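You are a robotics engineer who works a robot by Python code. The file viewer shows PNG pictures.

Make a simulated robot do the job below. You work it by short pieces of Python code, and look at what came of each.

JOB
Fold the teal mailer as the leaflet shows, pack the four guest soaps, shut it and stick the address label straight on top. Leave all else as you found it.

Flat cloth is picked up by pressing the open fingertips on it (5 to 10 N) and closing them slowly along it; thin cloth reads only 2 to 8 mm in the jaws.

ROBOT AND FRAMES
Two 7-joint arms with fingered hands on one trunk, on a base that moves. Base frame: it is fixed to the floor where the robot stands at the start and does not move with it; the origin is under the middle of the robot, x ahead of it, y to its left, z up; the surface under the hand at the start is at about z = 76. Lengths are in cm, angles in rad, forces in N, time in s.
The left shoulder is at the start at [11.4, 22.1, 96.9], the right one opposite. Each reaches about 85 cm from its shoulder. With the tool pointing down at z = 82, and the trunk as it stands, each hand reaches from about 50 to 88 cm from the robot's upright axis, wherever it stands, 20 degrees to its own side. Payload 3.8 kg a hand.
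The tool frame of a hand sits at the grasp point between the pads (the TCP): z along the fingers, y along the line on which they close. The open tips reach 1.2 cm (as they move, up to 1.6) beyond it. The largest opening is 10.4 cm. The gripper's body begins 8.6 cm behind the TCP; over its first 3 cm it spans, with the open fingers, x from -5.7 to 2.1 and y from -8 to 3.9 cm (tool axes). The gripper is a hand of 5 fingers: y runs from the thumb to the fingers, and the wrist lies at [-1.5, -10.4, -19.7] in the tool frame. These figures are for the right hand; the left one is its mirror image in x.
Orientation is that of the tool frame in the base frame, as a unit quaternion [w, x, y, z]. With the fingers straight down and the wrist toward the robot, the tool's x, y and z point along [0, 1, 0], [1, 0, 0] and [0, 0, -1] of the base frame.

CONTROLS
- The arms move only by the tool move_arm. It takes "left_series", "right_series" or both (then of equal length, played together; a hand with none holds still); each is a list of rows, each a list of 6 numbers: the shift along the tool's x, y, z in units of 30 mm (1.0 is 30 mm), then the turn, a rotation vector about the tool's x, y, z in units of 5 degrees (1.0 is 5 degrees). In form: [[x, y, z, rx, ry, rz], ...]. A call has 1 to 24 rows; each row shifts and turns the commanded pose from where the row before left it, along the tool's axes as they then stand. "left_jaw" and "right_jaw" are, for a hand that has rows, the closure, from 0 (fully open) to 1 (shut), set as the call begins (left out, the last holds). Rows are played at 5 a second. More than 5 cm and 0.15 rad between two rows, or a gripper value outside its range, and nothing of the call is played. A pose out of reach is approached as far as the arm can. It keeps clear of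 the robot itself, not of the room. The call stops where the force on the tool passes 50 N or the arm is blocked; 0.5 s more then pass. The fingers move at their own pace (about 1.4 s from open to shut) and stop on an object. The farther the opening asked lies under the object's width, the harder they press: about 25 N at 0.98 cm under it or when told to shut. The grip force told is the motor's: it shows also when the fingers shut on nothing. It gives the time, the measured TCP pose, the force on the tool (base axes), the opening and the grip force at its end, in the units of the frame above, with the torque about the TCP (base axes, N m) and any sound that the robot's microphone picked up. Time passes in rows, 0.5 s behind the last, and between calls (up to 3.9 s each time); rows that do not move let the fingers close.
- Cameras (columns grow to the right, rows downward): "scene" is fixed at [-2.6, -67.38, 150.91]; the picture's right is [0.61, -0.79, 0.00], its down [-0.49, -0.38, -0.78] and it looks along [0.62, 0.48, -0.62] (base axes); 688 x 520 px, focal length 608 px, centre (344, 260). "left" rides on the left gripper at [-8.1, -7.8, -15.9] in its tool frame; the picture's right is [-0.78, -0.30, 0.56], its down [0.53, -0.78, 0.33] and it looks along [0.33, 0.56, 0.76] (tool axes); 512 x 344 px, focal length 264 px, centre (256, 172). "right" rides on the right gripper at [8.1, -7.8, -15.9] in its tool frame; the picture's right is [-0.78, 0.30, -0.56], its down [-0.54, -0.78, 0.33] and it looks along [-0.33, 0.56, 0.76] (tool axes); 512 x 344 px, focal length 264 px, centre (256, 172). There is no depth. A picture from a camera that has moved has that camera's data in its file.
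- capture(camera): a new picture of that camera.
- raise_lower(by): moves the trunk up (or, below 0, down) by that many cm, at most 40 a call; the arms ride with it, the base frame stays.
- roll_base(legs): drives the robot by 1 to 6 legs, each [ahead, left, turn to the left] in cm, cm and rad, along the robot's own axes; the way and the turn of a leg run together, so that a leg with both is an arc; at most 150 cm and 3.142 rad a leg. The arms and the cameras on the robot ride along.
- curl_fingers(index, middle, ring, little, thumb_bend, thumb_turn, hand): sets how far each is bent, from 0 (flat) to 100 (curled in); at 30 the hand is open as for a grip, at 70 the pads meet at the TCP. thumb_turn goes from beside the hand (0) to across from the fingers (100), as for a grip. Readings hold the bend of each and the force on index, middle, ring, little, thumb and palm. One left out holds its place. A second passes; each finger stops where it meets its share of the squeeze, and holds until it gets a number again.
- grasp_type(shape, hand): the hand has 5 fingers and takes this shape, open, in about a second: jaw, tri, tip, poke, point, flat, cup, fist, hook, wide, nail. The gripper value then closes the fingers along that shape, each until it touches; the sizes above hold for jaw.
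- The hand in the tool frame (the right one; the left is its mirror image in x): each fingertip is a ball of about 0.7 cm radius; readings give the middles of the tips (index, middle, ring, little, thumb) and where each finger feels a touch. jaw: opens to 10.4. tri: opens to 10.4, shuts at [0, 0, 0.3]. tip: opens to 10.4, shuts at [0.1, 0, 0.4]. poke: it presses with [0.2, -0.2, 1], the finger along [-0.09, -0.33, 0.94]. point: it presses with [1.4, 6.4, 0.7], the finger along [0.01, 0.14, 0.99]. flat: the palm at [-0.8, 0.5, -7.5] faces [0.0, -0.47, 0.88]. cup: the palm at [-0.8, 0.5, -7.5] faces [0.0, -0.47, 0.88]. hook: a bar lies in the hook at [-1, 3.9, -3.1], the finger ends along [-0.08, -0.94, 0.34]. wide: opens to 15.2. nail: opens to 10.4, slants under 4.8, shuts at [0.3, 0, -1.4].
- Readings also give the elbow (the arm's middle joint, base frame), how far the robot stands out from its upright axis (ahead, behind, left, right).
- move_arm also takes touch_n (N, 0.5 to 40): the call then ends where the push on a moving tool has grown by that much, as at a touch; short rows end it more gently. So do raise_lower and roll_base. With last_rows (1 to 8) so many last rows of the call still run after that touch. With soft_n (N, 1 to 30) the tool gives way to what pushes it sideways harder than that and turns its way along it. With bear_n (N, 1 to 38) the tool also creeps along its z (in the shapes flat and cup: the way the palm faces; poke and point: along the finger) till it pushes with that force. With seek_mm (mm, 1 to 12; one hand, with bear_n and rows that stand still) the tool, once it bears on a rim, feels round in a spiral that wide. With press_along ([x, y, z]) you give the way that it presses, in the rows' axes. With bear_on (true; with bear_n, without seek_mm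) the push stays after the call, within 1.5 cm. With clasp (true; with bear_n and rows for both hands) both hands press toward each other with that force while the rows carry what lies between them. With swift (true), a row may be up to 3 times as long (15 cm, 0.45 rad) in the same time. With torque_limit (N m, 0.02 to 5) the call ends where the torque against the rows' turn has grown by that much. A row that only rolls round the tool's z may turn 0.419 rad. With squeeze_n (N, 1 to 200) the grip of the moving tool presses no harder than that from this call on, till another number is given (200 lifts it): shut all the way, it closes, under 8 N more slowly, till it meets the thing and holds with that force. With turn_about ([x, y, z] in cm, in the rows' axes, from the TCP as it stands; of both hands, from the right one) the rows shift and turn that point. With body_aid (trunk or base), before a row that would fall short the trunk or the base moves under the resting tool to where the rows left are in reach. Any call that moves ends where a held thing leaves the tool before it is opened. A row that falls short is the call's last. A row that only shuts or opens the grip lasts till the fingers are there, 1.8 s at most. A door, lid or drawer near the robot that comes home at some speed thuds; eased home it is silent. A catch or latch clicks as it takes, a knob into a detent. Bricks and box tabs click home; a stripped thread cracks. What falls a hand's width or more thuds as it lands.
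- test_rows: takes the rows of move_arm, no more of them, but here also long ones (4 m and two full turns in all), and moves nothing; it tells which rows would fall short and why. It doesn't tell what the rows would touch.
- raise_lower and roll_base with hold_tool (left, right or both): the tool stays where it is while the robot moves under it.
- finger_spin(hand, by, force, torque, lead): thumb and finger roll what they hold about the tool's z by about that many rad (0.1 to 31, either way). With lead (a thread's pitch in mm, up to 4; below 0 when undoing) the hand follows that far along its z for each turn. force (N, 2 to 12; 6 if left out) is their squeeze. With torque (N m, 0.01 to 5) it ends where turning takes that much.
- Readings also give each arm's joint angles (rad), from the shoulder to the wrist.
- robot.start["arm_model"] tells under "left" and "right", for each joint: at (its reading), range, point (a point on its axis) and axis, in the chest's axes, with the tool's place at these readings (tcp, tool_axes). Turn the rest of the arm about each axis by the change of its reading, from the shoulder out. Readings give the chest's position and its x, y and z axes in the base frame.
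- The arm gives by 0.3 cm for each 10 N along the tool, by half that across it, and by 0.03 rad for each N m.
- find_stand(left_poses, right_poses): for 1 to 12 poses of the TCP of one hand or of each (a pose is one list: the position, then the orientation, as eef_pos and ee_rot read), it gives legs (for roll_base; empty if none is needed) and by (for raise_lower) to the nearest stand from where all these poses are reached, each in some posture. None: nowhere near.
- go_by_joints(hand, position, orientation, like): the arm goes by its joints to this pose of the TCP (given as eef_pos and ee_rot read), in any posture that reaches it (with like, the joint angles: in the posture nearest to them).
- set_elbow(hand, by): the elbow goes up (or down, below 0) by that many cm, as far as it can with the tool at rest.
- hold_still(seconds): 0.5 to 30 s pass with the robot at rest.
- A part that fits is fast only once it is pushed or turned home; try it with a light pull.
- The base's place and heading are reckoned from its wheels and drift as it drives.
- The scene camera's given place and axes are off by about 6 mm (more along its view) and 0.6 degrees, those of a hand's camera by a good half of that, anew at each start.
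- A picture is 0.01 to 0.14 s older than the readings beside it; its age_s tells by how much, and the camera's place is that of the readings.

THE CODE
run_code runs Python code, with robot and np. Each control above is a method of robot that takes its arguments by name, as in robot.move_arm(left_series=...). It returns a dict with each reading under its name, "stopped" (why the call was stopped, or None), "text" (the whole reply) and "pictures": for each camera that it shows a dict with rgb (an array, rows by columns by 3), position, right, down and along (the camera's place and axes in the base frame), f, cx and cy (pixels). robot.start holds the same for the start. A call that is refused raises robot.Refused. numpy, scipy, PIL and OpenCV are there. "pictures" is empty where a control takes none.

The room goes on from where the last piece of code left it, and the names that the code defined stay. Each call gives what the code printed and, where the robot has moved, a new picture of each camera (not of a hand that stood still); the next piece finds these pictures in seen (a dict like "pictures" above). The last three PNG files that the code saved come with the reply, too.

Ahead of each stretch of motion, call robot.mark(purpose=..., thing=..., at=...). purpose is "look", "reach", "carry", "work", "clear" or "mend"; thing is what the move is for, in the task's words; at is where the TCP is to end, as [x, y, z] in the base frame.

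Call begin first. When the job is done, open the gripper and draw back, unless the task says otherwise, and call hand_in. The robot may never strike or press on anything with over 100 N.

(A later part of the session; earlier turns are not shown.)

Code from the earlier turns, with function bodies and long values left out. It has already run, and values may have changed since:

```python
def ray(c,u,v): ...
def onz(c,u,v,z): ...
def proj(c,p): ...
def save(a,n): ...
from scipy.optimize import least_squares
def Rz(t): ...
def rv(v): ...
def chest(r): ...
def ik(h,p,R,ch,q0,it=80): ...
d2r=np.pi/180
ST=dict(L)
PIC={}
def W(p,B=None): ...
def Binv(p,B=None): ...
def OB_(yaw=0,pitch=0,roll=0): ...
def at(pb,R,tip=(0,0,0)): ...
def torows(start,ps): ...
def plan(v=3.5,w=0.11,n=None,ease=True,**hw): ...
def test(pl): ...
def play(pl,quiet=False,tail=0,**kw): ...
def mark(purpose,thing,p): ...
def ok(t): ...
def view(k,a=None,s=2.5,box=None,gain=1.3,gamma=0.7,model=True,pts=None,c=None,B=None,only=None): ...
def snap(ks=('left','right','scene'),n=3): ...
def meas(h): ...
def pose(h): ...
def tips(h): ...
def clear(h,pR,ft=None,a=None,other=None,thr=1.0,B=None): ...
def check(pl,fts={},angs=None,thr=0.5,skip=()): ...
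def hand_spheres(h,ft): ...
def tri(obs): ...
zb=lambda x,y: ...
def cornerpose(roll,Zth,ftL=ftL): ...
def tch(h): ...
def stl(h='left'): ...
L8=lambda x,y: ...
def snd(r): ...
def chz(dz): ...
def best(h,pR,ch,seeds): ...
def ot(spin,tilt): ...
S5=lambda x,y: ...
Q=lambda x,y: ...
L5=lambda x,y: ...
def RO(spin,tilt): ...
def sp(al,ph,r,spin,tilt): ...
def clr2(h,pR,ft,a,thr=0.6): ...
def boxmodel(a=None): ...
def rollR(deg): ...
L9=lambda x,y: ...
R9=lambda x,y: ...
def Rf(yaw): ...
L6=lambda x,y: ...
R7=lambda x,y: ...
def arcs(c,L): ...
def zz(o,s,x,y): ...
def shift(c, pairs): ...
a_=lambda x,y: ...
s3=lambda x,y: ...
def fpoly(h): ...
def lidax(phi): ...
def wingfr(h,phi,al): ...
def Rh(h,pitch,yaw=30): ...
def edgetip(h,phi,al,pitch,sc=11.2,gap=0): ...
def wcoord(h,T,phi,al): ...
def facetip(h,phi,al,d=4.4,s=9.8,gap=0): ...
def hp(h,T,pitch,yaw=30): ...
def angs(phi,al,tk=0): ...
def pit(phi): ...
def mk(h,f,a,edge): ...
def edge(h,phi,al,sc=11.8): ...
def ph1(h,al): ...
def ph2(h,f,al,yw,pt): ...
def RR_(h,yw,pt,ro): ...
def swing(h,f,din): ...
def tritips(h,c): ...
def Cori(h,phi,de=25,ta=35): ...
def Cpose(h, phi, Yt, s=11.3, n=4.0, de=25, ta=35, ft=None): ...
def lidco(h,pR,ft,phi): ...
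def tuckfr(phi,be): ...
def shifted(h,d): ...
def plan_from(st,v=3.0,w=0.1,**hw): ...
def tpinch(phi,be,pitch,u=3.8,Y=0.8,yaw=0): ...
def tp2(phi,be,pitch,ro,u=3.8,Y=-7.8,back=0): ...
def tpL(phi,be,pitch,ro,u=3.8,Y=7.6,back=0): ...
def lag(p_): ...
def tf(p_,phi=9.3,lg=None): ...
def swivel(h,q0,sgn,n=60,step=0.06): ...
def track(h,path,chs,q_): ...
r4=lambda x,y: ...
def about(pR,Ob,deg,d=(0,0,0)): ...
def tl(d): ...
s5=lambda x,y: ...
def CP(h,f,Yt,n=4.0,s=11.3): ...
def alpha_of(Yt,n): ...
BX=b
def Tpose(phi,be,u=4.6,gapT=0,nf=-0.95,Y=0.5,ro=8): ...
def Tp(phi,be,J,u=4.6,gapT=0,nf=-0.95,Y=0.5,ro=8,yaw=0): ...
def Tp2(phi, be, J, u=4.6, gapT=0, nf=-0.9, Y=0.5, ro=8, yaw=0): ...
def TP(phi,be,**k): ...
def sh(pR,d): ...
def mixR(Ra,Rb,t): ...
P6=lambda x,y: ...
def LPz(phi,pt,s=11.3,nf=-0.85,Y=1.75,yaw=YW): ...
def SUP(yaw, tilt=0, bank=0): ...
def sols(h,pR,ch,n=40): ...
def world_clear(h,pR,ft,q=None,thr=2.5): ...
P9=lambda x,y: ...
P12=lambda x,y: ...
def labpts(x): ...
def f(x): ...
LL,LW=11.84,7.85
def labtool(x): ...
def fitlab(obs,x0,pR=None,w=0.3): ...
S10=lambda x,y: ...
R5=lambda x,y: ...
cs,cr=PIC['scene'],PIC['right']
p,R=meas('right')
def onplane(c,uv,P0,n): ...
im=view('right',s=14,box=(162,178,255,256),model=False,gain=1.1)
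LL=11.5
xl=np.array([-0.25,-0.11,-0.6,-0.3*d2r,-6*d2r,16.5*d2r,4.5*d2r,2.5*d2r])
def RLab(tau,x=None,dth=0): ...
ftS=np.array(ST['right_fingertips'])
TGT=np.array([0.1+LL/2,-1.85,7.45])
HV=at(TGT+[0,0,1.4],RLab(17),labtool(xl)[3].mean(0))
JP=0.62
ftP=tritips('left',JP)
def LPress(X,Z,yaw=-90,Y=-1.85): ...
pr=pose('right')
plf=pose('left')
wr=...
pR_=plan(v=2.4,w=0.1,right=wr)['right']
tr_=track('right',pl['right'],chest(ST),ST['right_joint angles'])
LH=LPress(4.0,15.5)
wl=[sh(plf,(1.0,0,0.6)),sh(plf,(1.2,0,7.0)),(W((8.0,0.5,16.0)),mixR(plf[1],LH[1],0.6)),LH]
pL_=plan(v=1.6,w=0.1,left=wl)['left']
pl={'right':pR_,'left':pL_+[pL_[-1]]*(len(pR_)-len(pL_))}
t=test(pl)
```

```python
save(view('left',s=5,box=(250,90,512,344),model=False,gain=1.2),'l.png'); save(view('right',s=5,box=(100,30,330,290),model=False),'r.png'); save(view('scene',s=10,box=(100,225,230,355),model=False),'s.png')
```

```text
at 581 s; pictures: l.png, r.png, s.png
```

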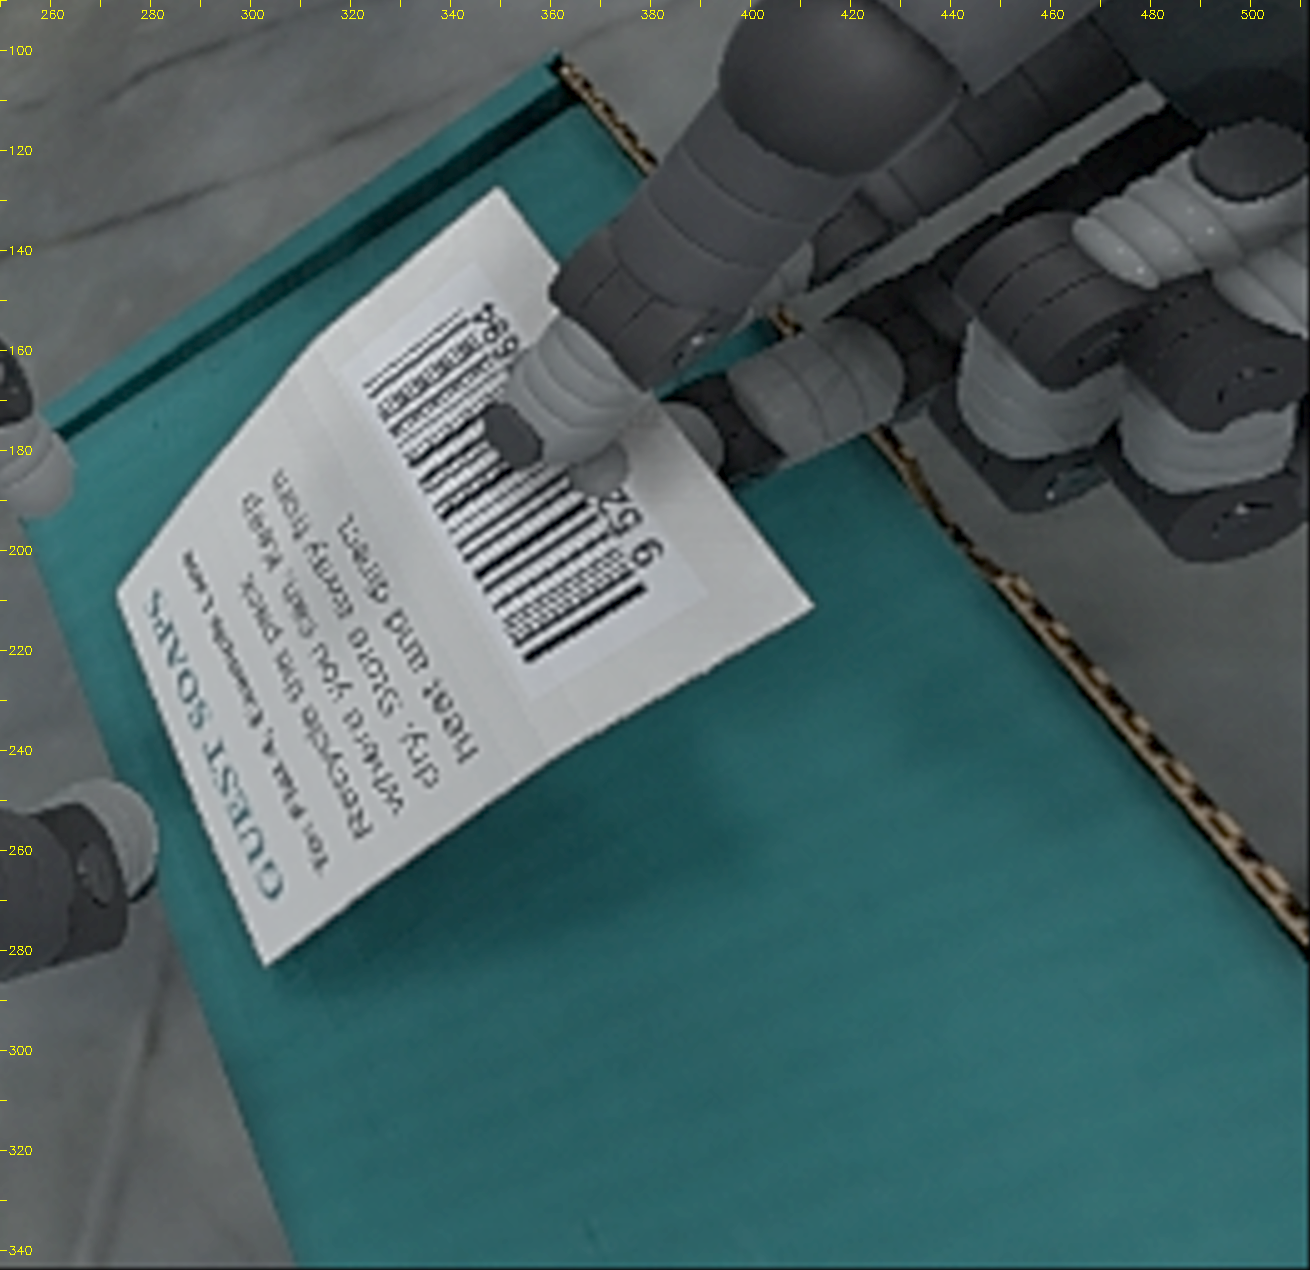

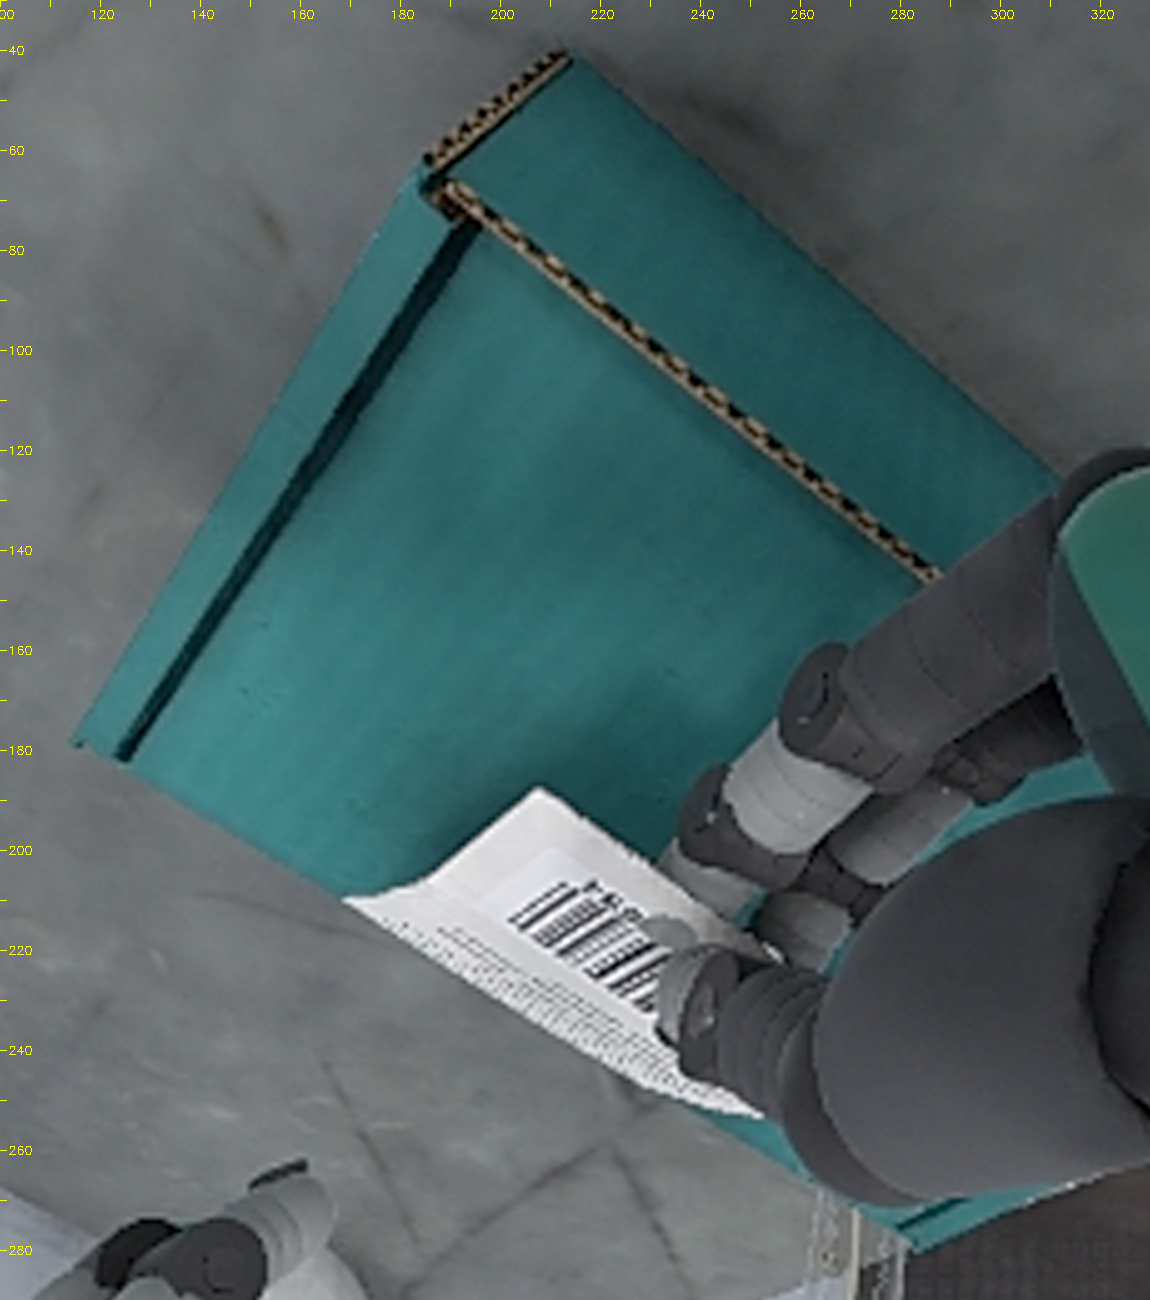

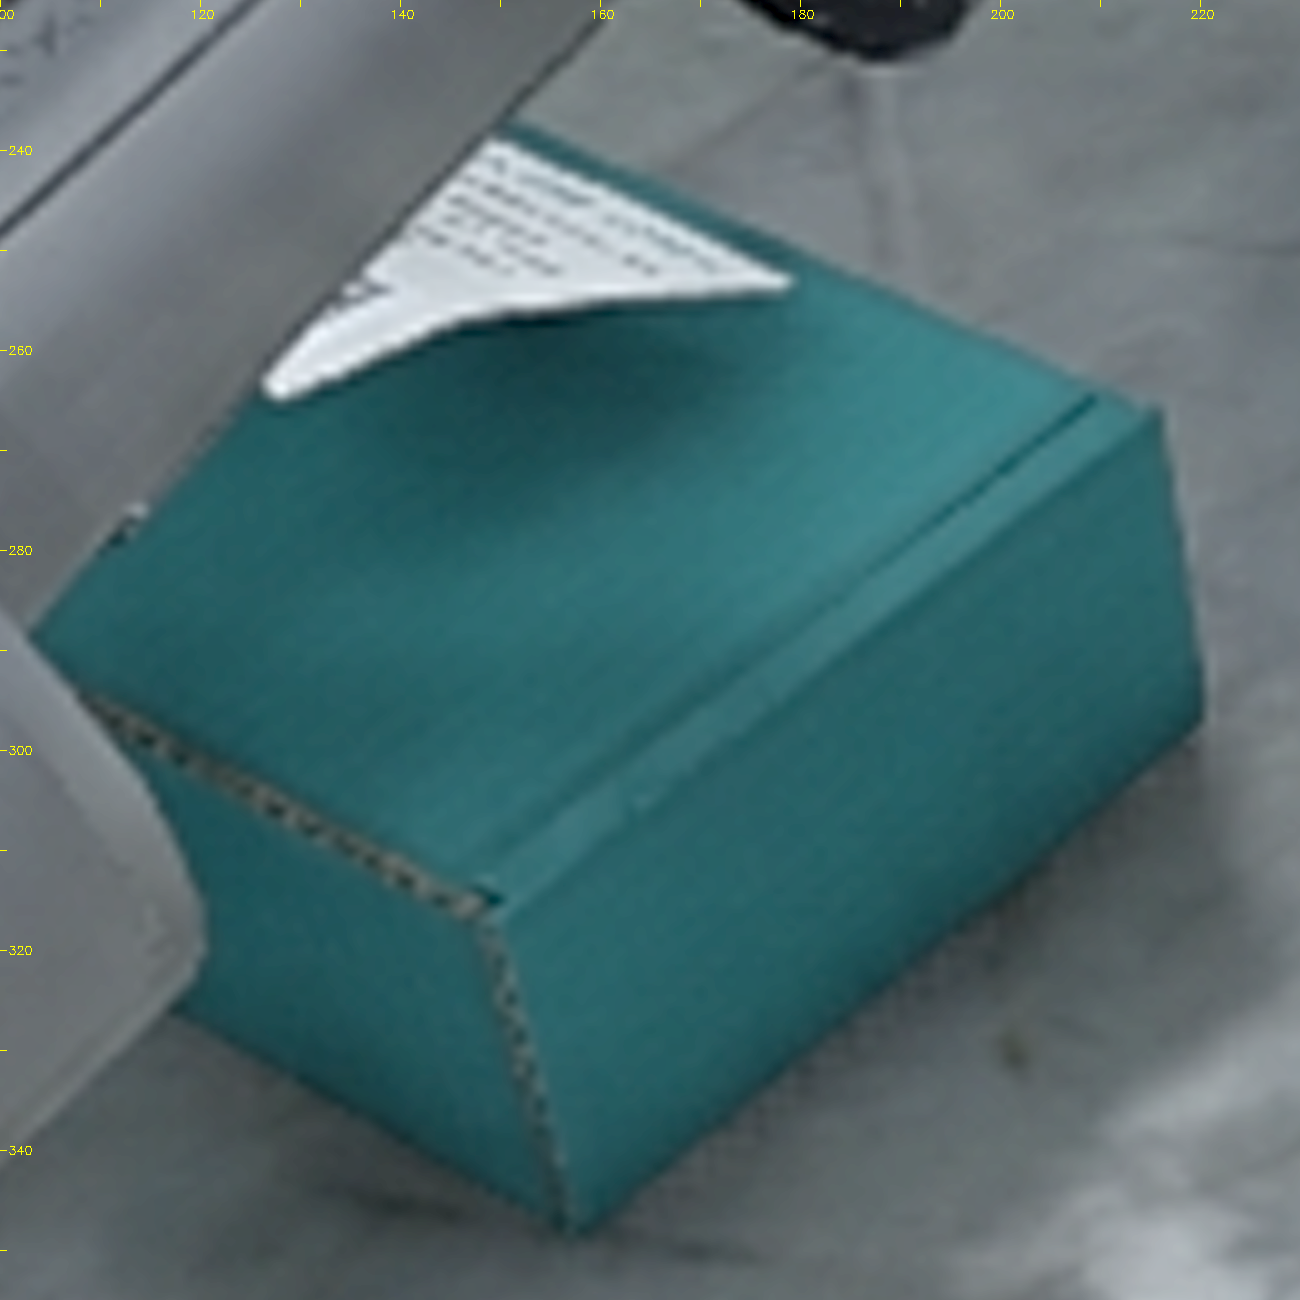

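```python
cl,cr,cs=PIC['left'],PIC['right'],PIC['scene']
L5=lambda x,y:(250+x/5,90+y/5); R5b=lambda x,y:(100+x/5,30+y/5); S10b=lambda x,y:(100+x/10,225+y/10)
zt=76.28+7.48
def edge(c,a,b,z=zt):
    A,B_=Binv(onz(c,*a,z)),Binv(onz(c,*b,z)); d=B_-A
    ang=np.degrees(np.arctan2(d[1],d[0])); return A.round(2),B_.round(2),round((ang+45)%90-45,2)
print('hinge L',edge(cl,L5(38,570),L5(298,1268))); print('front L',edge(cl,L5(570,68),L5(1305,935),76.28+7.35)); print('rstrip L',edge(cl,L5(548,58),L5(45,412)))
print('hinge R',edge(cr,R5b(125,763),R5b(900,1232))); print('front R',edge(cr,R5b(452,188),R5b(935,577),76.28+7.35)); print('rstrip R',edge(cr,R5b(420,168),R5b(73,740)))
print('hinge S',edge(cs,S10b(515,115),S10b(1095,395))); print('front S',edge(cs,S10b(90,700),S10b(480,905),76.28+7.35)); print('rstrip S',edge(cs,S10b(505,920),S10b(1160,412)))
nr=Binv(tri([(cl,L5(498,184)),(cr,R5b(538,786)),(cs,S10b(278,404))])); fr=Binv(tri([(cl,L5(115,594)),(cr,R5b(338,900)),(cs,S10b(800,284))])); fl=Binv(tri([(cl,L5(266,968)),(cr,R5b(648,1090))]))
print('nr',nr,'fr',fr,'fl',fl)
print('near edge',edge(cl,L5(498,184),L5(816,605),76.28+nr[2]),'\nfar edge',edge(cl,L5(115,594),L5(266,968),76.28+fr[2]))
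# label pose from the left picture alone + others, as a cylinder with common cross axis
def f(x):
    Rm=Rz(x[0])@rv([x[1],0,0]); N=x[2:5]; F=N+Rm@[x[5],0,x[6]]; c_=Rm@[0,x[7]/2,0]
    P={'nl':N+c_,'nr':N-c_,'fl':F+c_,'fr':F-c_}
    O=[(cl,'nr',L5(498,184)),(cl,'nl',L5(816,605)),(cl,'fr',L5(115,594)),(cl,'fl',L5(266,968)),(cr,'nr',R5b(538,786)),(cr,'fr',R5b(338,900)),(cr,'fl',R5b(648,1090)),(cs,'nr',S10b(278,404)),(cs,'fr',S10b(800,284))]
    return np.concatenate([proj(c,W(P[k]))-np.array(uv) for c,k,uv in O])
s=least_squares(f,[0,0,-4.6,-1.85,13.4,10.4,-4.6,7.85]); print(np.degrees(s.x[:2]).round(2),s.x[2:].round(2),f(s.x).round(1))
```

```text
hinge L (array([ 7.92, -8.1 ,  7.48]), array([7.8 , 6.26, 7.48]), np.float64(0.46))
front L (array([ -7.6 , -11.38,   7.35]), array([-7.65,  6.84,  7.35]), np.float64(0.17))
rstrip L (array([ -7.38, -11.82,   7.48]), array([  6.28, -11.71,   7.48]), np.float64(0.49))
hinge R (array([  7.45, -10.81,   7.48]), array([ 7.33, 11.09,  7.48]), np.float64(0.31))
front R (array([ -7.65, -11.49,   7.35]), array([-7.77, -2.06,  7.35]), np.float64(0.71))
rstrip R (array([ -7.64, -11.97,   7.48]), array([  7.7 , -11.89,   7.48]), np.float64(0.29))
hinge S (array([7.72, 3.98, 7.48]), array([  7.49, -10.81,   7.48]), np.float64(-0.89))
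front S (array([-7.57, -2.41,  7.35]), array([ -7.45, -11.51,   7.35]), np.float64(0.78))
rstrip S (array([ -7.55, -12.23,   7.48]), array([  7.76, -12.09,   7.48]), np.float64(0.54))
nr [-4.92 -5.97 13.54] fr [ 5.69 -5.8   8.95] fl [5.59 2.05 9.08]
near edge (array([-4.87, -6.  , 13.54]), array([-4.95,  1.78, 13.54]), np.float64(0.57)) 
far edge (array([ 5.71, -5.77,  8.95]), array([5.67, 2.  , 8.95]), np.float64(0.33))
[0.55 1.01] [-4.92 -2.07 13.63 10.57 -4.63  7.81] [ 0.1  0.   0.3  0.1  0.2 -0.2 -0.  -0.1 -0.2 -0.2  0.6  0.3 -0.6 -0.   0.6 -0.7  0.2  0.1]
at 581 s; pictures: none, as the robot has not moved
```

```python
p,R=meas('right'); Nt=R.T@(W(s.x[2:5])-p); print(Nt)
Rb=Rz(BX['th']); 
def Rl(dtau,dbank=-0.8): return Rb@rv([0,dtau*d2r,0])@rv([dbank*d2r,0,0])@Rb.T@R
w1=at((-4.70,-2.0,12.1),Rl(0),Nt); w2=at((-5.15,-2.0,10.9),Rl(7),Nt)
print(clear('right',w2,ftS,None,None,2.0))
fo=tritips('right',0.88); print('opened',clear('right',w2,fo,None,None,2.0))
pr=plan(v=0.6,w=0.04,right=[w1,w2])['right']
L1=LPress(4.2,10.2,Y=-1.9); pL=plan(n=len(pr),left=[L1])['left']
pl={'right':pr,'left':pL}; check(pl,{'right':ftS,'left':ftP},None,1.5); t=test(pl)
print(robot.test_rows(left_series=torows(pose('left'),[L1,LPress(4.2,7.0),LPress(0.3,8.5),LPress(0.3,6.9),LPress(-3.8,8.5),LPress(-3.8,6.7)]))['text'])
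```

```text
[-0.05 -0.11 -1.06]
{'f1-F': 0.9, 'f0-F': 1.0, 'f0-lid': 1.2, 'f1-lid': 1.2, 'f1-tuck': 1.2, 'f0-tuck': 1.3, 'f1t-lid': 1.6, 'f0t-lid': 1.7}
opened {'f1-F': 0.1, 'f1-lid': 0.3, 'f1-tuck': 0.3, 'f0-F': 0.4, 'f0-lid': 0.5, 'f0-tuck': 0.6, 'f1t-lid': 0.7, 'f0t-lid': 0.9, 'f2-F': 1.5, 'f1t-tuck': 1.6, 'f0t-tuck': 1.7, 'f1t-F': 1.8, 'f2-lid': 1.8, 'f2-tuck': 1.8, 'f0t-F': 1.9}
check right {'f1-F': (0.9, 6), 'f0-F': (1.0, 5), 'f1-lid': (1.2, 6), 'f1-tuck': (1.2, 6), 'f0-lid': (1.2, 6), 'f0-tuck': (1.3, 6)}
check left {}
test 7 rows: every row is in reach
left fingertips at the last pose, as now bent (base frame): [[45.9, 7.3, 87.2], [47.7, 7.5, 87.2], [49.0, 11.0, 93.1], [50.1, 11.1, 93.8], [46.4, 12.9, 87.3]]
right fingertips at the last pose, as now bent (base frame): [[38.3, 8.6, 86.3], [38.2, 10.3, 86.4], [31.9, 11.6, 89.7], [31.4, 12.7, 89.9], [38.6, 9.5, 87.4]]
every row is in reach
left fingertips at the last pose, as now bent (base frame): [[37.9, 6.9, 83.7], [39.7, 7.0, 83.7], [41.0, 10.5, 89.6], [42.1, 10.6, 90.3], [38.4, 12.4, 83.9]]
at 581 s; pictures: scene
```

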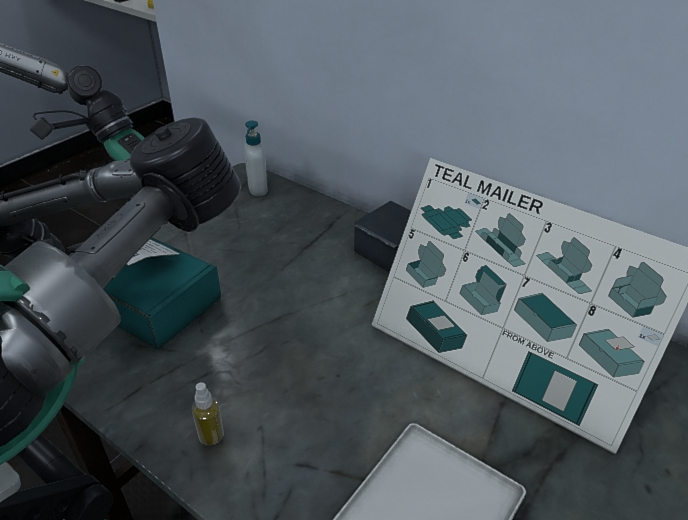

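```python
w2=at((-5.1,-2.0,11.1),Rl(9),Nt)
pr=plan(v=0.6,w=0.04,right=[w1,w2])['right']; pL=plan(n=len(pr),left=[L1])['left']
pl={'right':pr,'left':pL}; print(clear('right',w2,fo,None,None,1.0)); t=test(pl)
if ok(t):
    mark('carry','address label',w2[0])
    r=play(pl)
    snap()
    save(view('left',model=False),'l.png'); save(view('right',s=5,box=(100,60,330,290),model=False),'r.png'); save(view('scene',s=10,box=(100,225,230,325),model=False),'s.png')
```

```text
{'f1-F': 0.4, 'f1-lid': 0.5, 'f1-tuck': 0.6, 'f0-F': 0.7, 'f0-lid': 0.8, 'f1t-lid': 0.9, 'f0-tuck': 0.9}
test 8 rows: every row is in reach
left fingertips at the last pose, as now bent (base frame): [[45.9, 7.3, 87.2], [47.7, 7.5, 87.2], [49.0, 10.9, 93.2], [50.1, 11.1, 93.9], [46.4, 12.9, 87.4]]
right fingertips at the last pose, as now bent (base frame): [[38.3, 8.6, 86.4], [38.2, 10.3, 86.5], [32.1, 11.6, 90.0], [31.6, 12.7, 90.3], [38.6, 9.5, 87.5]]
t 584.0 stopped: None
  right B [-4.26 -2.03 10.69] F [0.2, -0.3, 0.2] T [-0.01, 0.01, -0.01] gap 0.0 ff [4.3, 5.5, 0.0, 0.0, 9.8, 0.0] q [1.78, 0.02, -1.77, 2.01, 1.09, -1.6, -1.2]
  left B [ 4.07 -1.83 11.37] F [0.0, 0.7, -0.4] T [0.0, -0.01, 0.0] gap 3.86 ff [0.1, 0.0, 0.0, 0.1, 0.0, 0.0] q [-0.74, 2.42, 0.65, 1.88, -0.5, 0.62, 1.99]
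   ['right_touch: [[0.95, -0.06, 0.29], [-0.84, -0.23, 0.4], -, -, [-0.11, -0.23, 0.34]]', "left joints allow a turn about the tool's z of: [0.873, -0.349]", "right joints allow a turn about the tool's z of: [4.363, -1.047]", 'stops so far: 1, the hardest at 52 N']
at 584 s; pictures: scene, right, left, l.png, r.png, s.png
```

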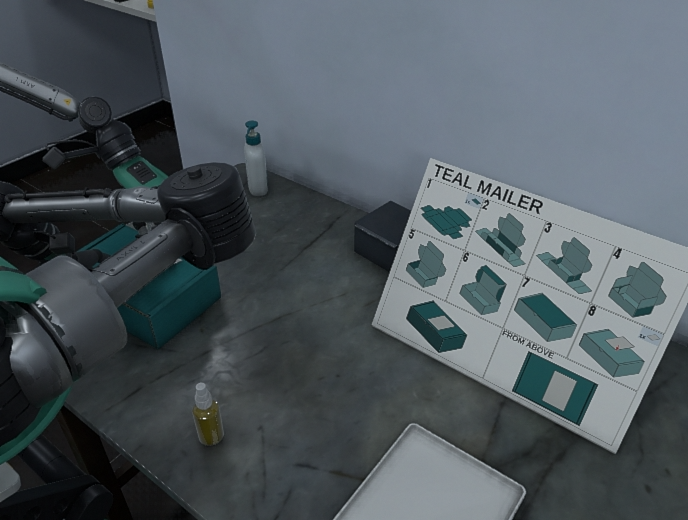

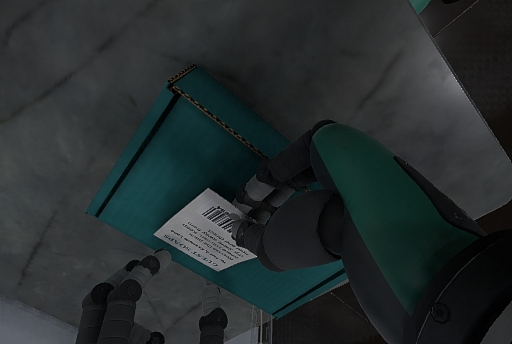

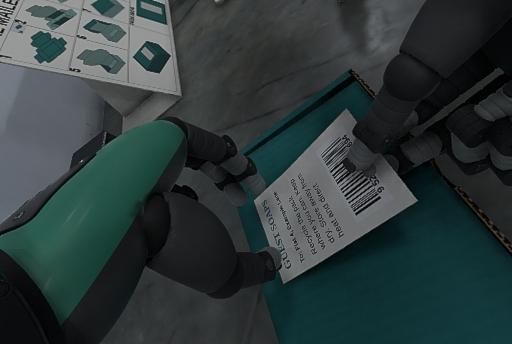

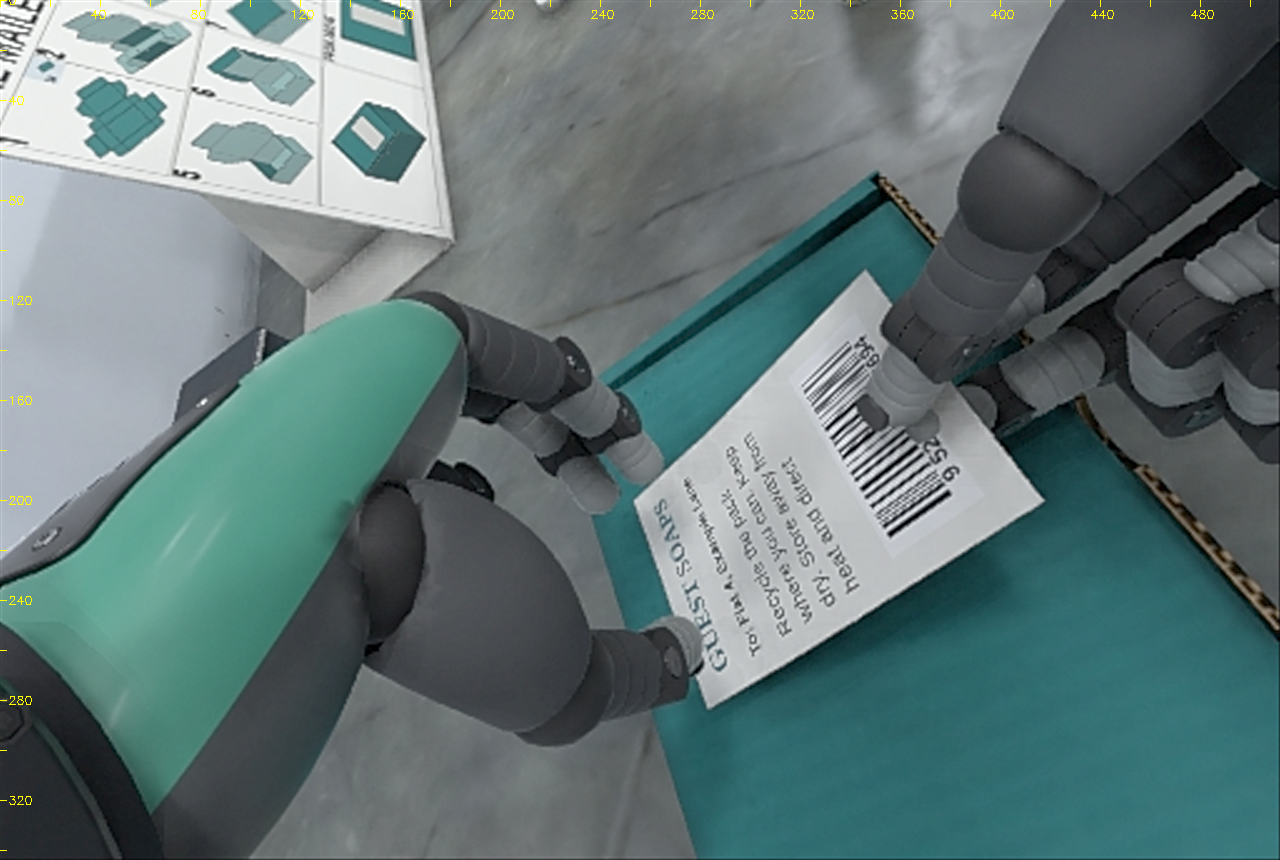

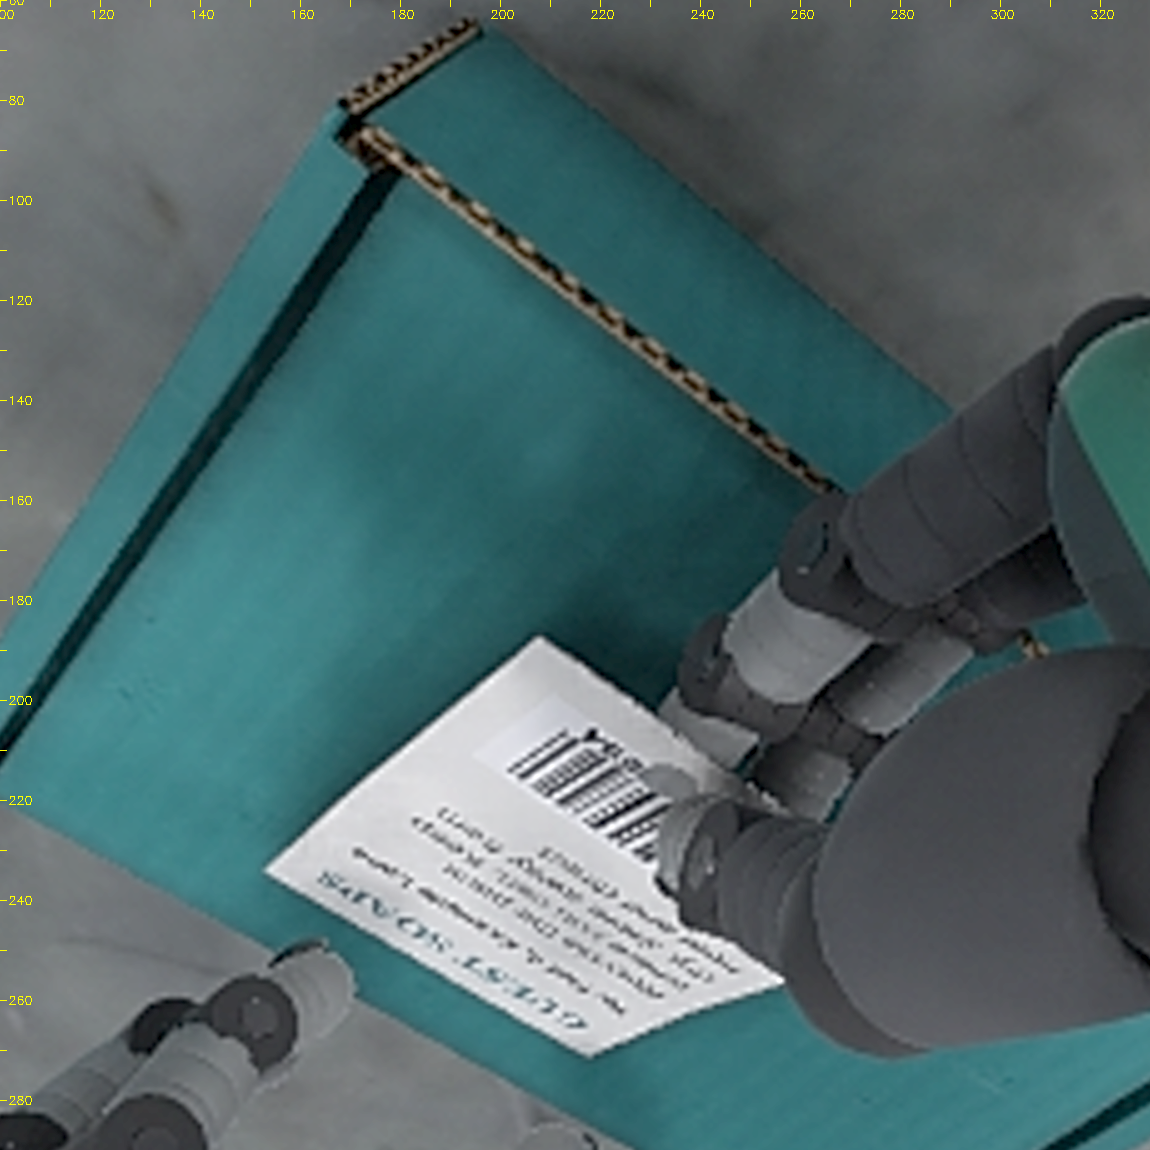

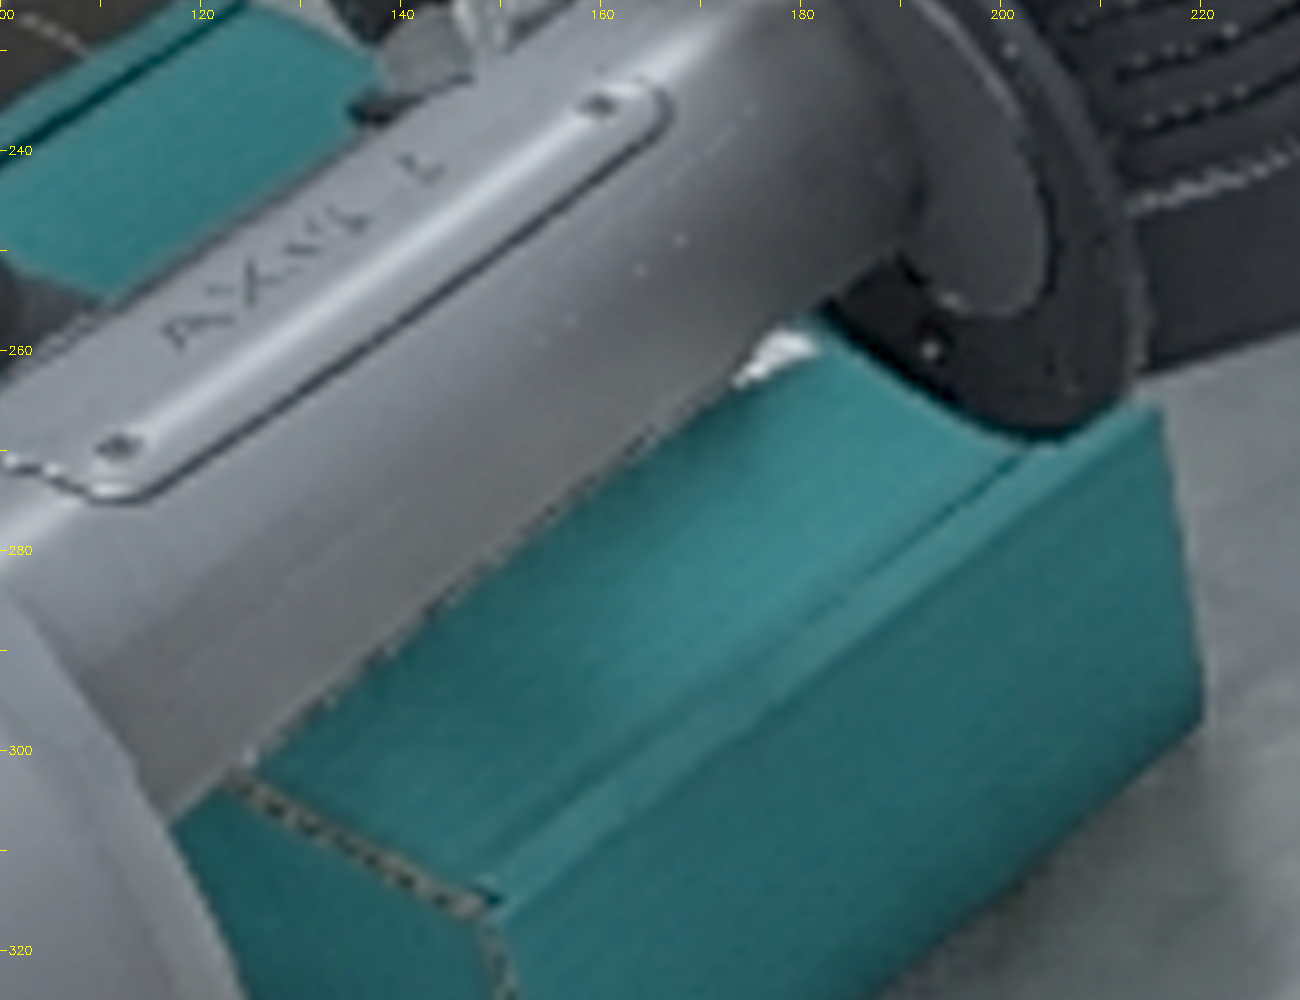

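```python
cl,cr=PIC['left'],PIC['right']; R5c=lambda x,y:(100+x/5,60+y/5)
print('L far',edge(cl,Q(633,501),Q(709,710),76.28+7.45),'hinge',edge(cl,Q(594,520),Q(695,858)))
print('R far',edge(cr,R5c(263,870),R5c(592,1057),76.28+7.45),'hinge',edge(cr,R5c(0,803),R5c(635,1148)))
print(tips('left').round(2))
```

```text
L far (array([ 6.03, -5.81,  7.45]), array([5.91, 1.94, 7.45]), np.float64(0.85)) hinge (array([ 7.86, -6.01,  7.48]), array([7.9 , 5.41, 7.48]), np.float64(-0.2))
R far (array([ 5.73, -5.88,  7.45]), array([5.65, 1.91, 7.45]), np.float64(0.62)) hinge (array([  7.69, -10.43,   7.48]), array([7.42, 4.39, 7.48]), np.float64(1.02))
[[ 3.21 -4.51 10.93]
 [ 4.98 -4.5  10.92]
 [ 6.54 -1.08 16.84]
 [ 7.71 -1.06 17.6 ]
 [ 4.07  1.03 11.06]]
at 584 s; pictures: none, as the robot has not moved
```

```python
zs=[9.6,9.0,8.5,8.1,7.8,7.55,7.35,7.2,7.05,6.9]
pL=[LPress(4.45,z,Y=-1.95) for z in zs]; pr0=pose('right')
pr=[sh(pr0,(0.18*min(1,max(0,(i-2)/3)),0,0)) for i in range(len(zs))]
mark('work','address label',pL[-3][0])
r=play({'left':pL,'right':pr},touch_n=7); print(tips('left').round(2),tch('left'),snd(r))
snap()
save(view('left',model=False),'l.png'); save(view('right',s=5,box=(100,100,330,320),model=False),'r.png')
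```

```text
t 586.9 stopped: stopped in row 10 (left hand): the force on the tool changed by as much as was asked; the commanded pose now lies on the row's line, as far along as the tool got
  left B [ 4.59 -2.15  8.39] F [0.2, 0.4, 0.7] T [0.02, -0.02, 0.01] gap 3.93 ff [0.0, 0.5, 0.1, 0.0, 1.2, 0.0] q [-0.82, 2.44, 0.65, 1.85, -0.5, 0.57, 1.94]
  right B [-4.11 -2.09 10.5 ] F [1.4, -1.1, -0.2] T [-0.01, 0.04, -0.01] gap 0.0 ff [4.4, 5.4, 0.0, 0.0, 9.5, 0.0] q [1.78, 0.02, -1.78, 2.01, 1.08, -1.59, -1.21]
   ['left_touch: [-, [1.04, 2.5, 1.25], -, -, [-0.41, -3.07, 1.27]]', 'right_touch: [[0.94, -0.12, 0.37], [-0.76, -0.22, 0.43], -, -, [-0.09, -0.21, 0.33]]', "left joints allow a turn about the tool's z of: [0.873, -0.349]", "right joints allow a turn about the tool's z of: [4.363, -1.047]", 'stops so far: 1, the hardest at 52 N', "stopped in row 10 (left hand): the force on the tool changed by as much as was asked; the commanded pose now lies on the row's line, as far along as the tool got"]
[[ 3.73 -4.83  7.96]
 [ 5.38 -4.85  8.01]
 [ 7.03 -1.36 13.86]
 [ 8.2  -1.34 14.64]
 [ 4.59  0.7   8.05]] [None, [5.64, -4.65, 7.15], None, None, [4.18, 0.92, 7.11]] None
at 587 s; pictures: scene, left, l.png, r.png
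```

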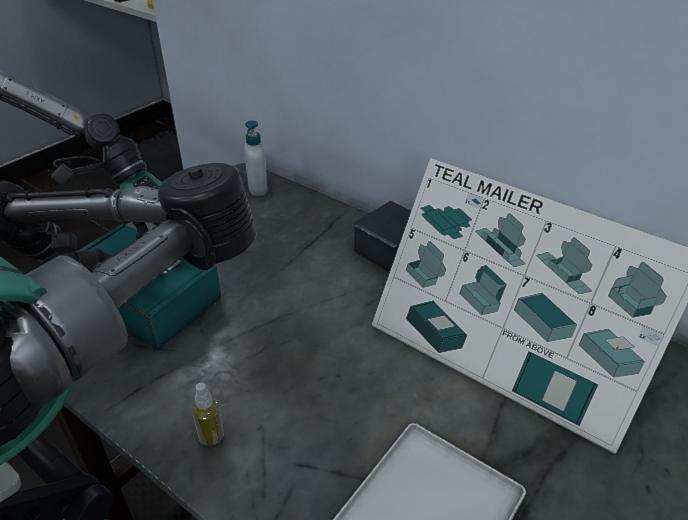

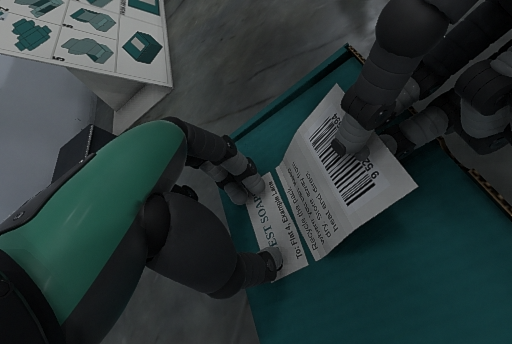

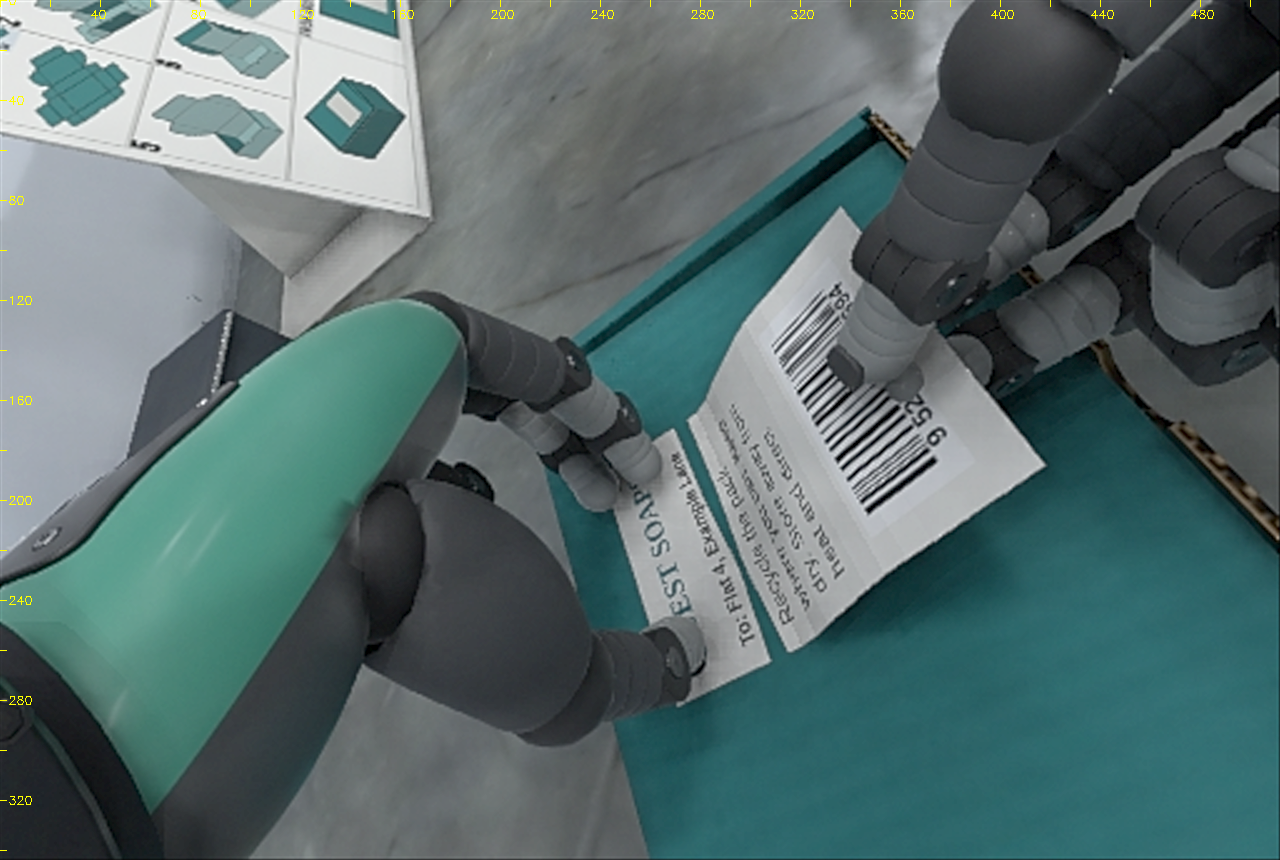

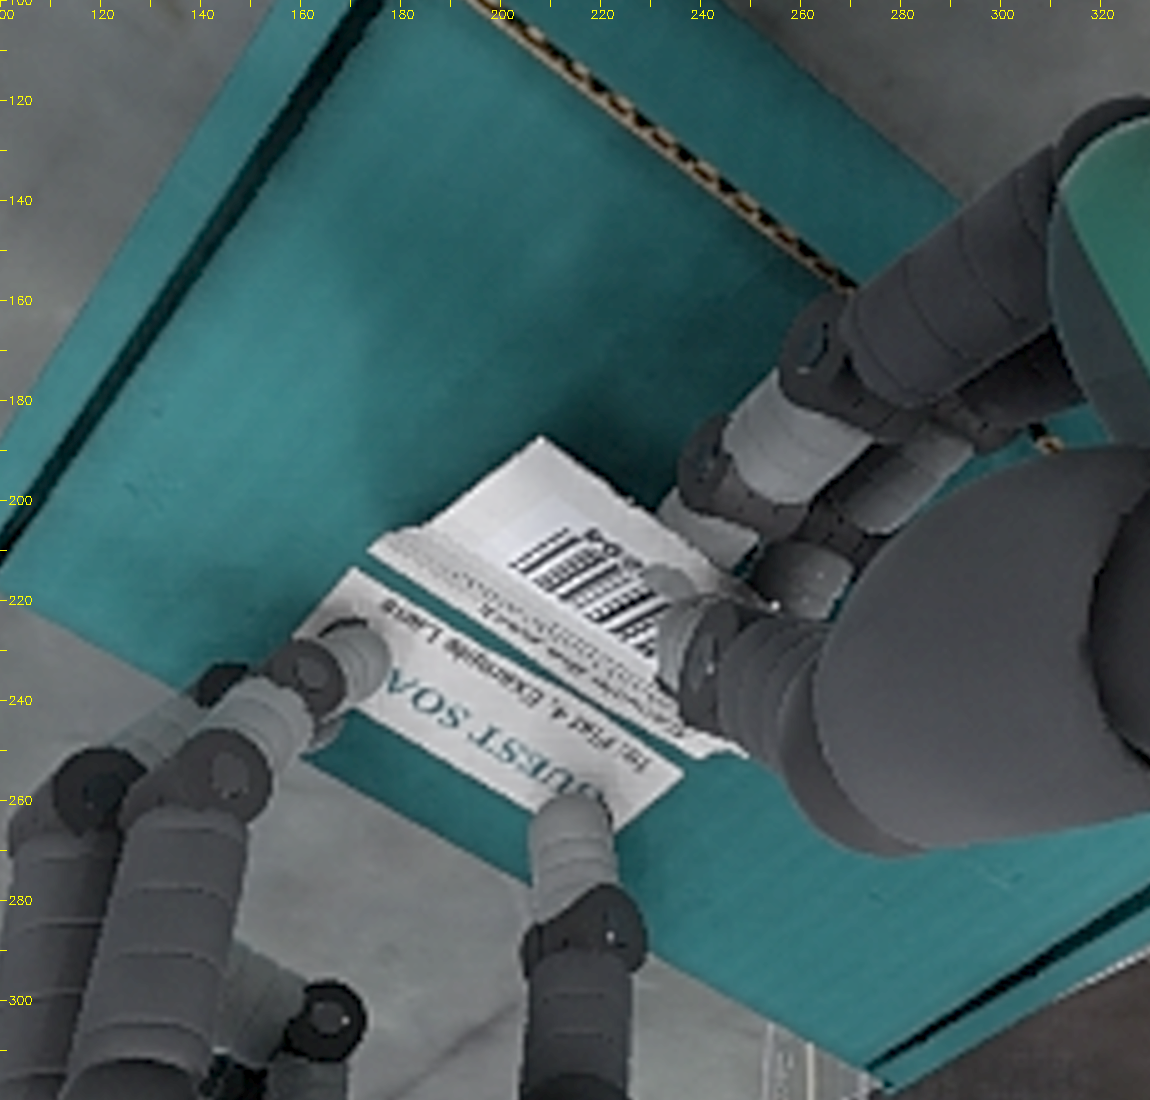

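```python
cl,cr=PIC['left'],PIC['right']; R5d=lambda x,y:(100+x/5,100+y/5)
for nm,a,b in (('near R',(840,206),(541,435)),('bend1 R',(745,322),(420,525)),('bend2 R',(700,410),(383,535)),('gap near R',(688,420),(367,550)),('gap far R',(675,429),(355,567)),('gap far L',(771,661),(684,773)),('gap near L',(790,652),(697,759))):
    print(nm,Binv(tri([(cl,Q(*a)),(cr,R5d(*b))])).round(2))
save(view('left',s=8,box=(235,110,385,290),model=False,gain=1.2),'l.png')
```

```text
near R [-4.73 -5.9  10.89]
bend1 R [-1.08 -5.93  9.43]
bend2 R [ 1.81 -5.85  7.08]
gap near R [ 2.36 -5.86  7.  ]
gap far R [ 2.87 -5.82  7.02]
gap far L [2.88 1.92 7.04]
gap near L [2.36 1.89 7.01]
at 587 s; pictures: l.png
```

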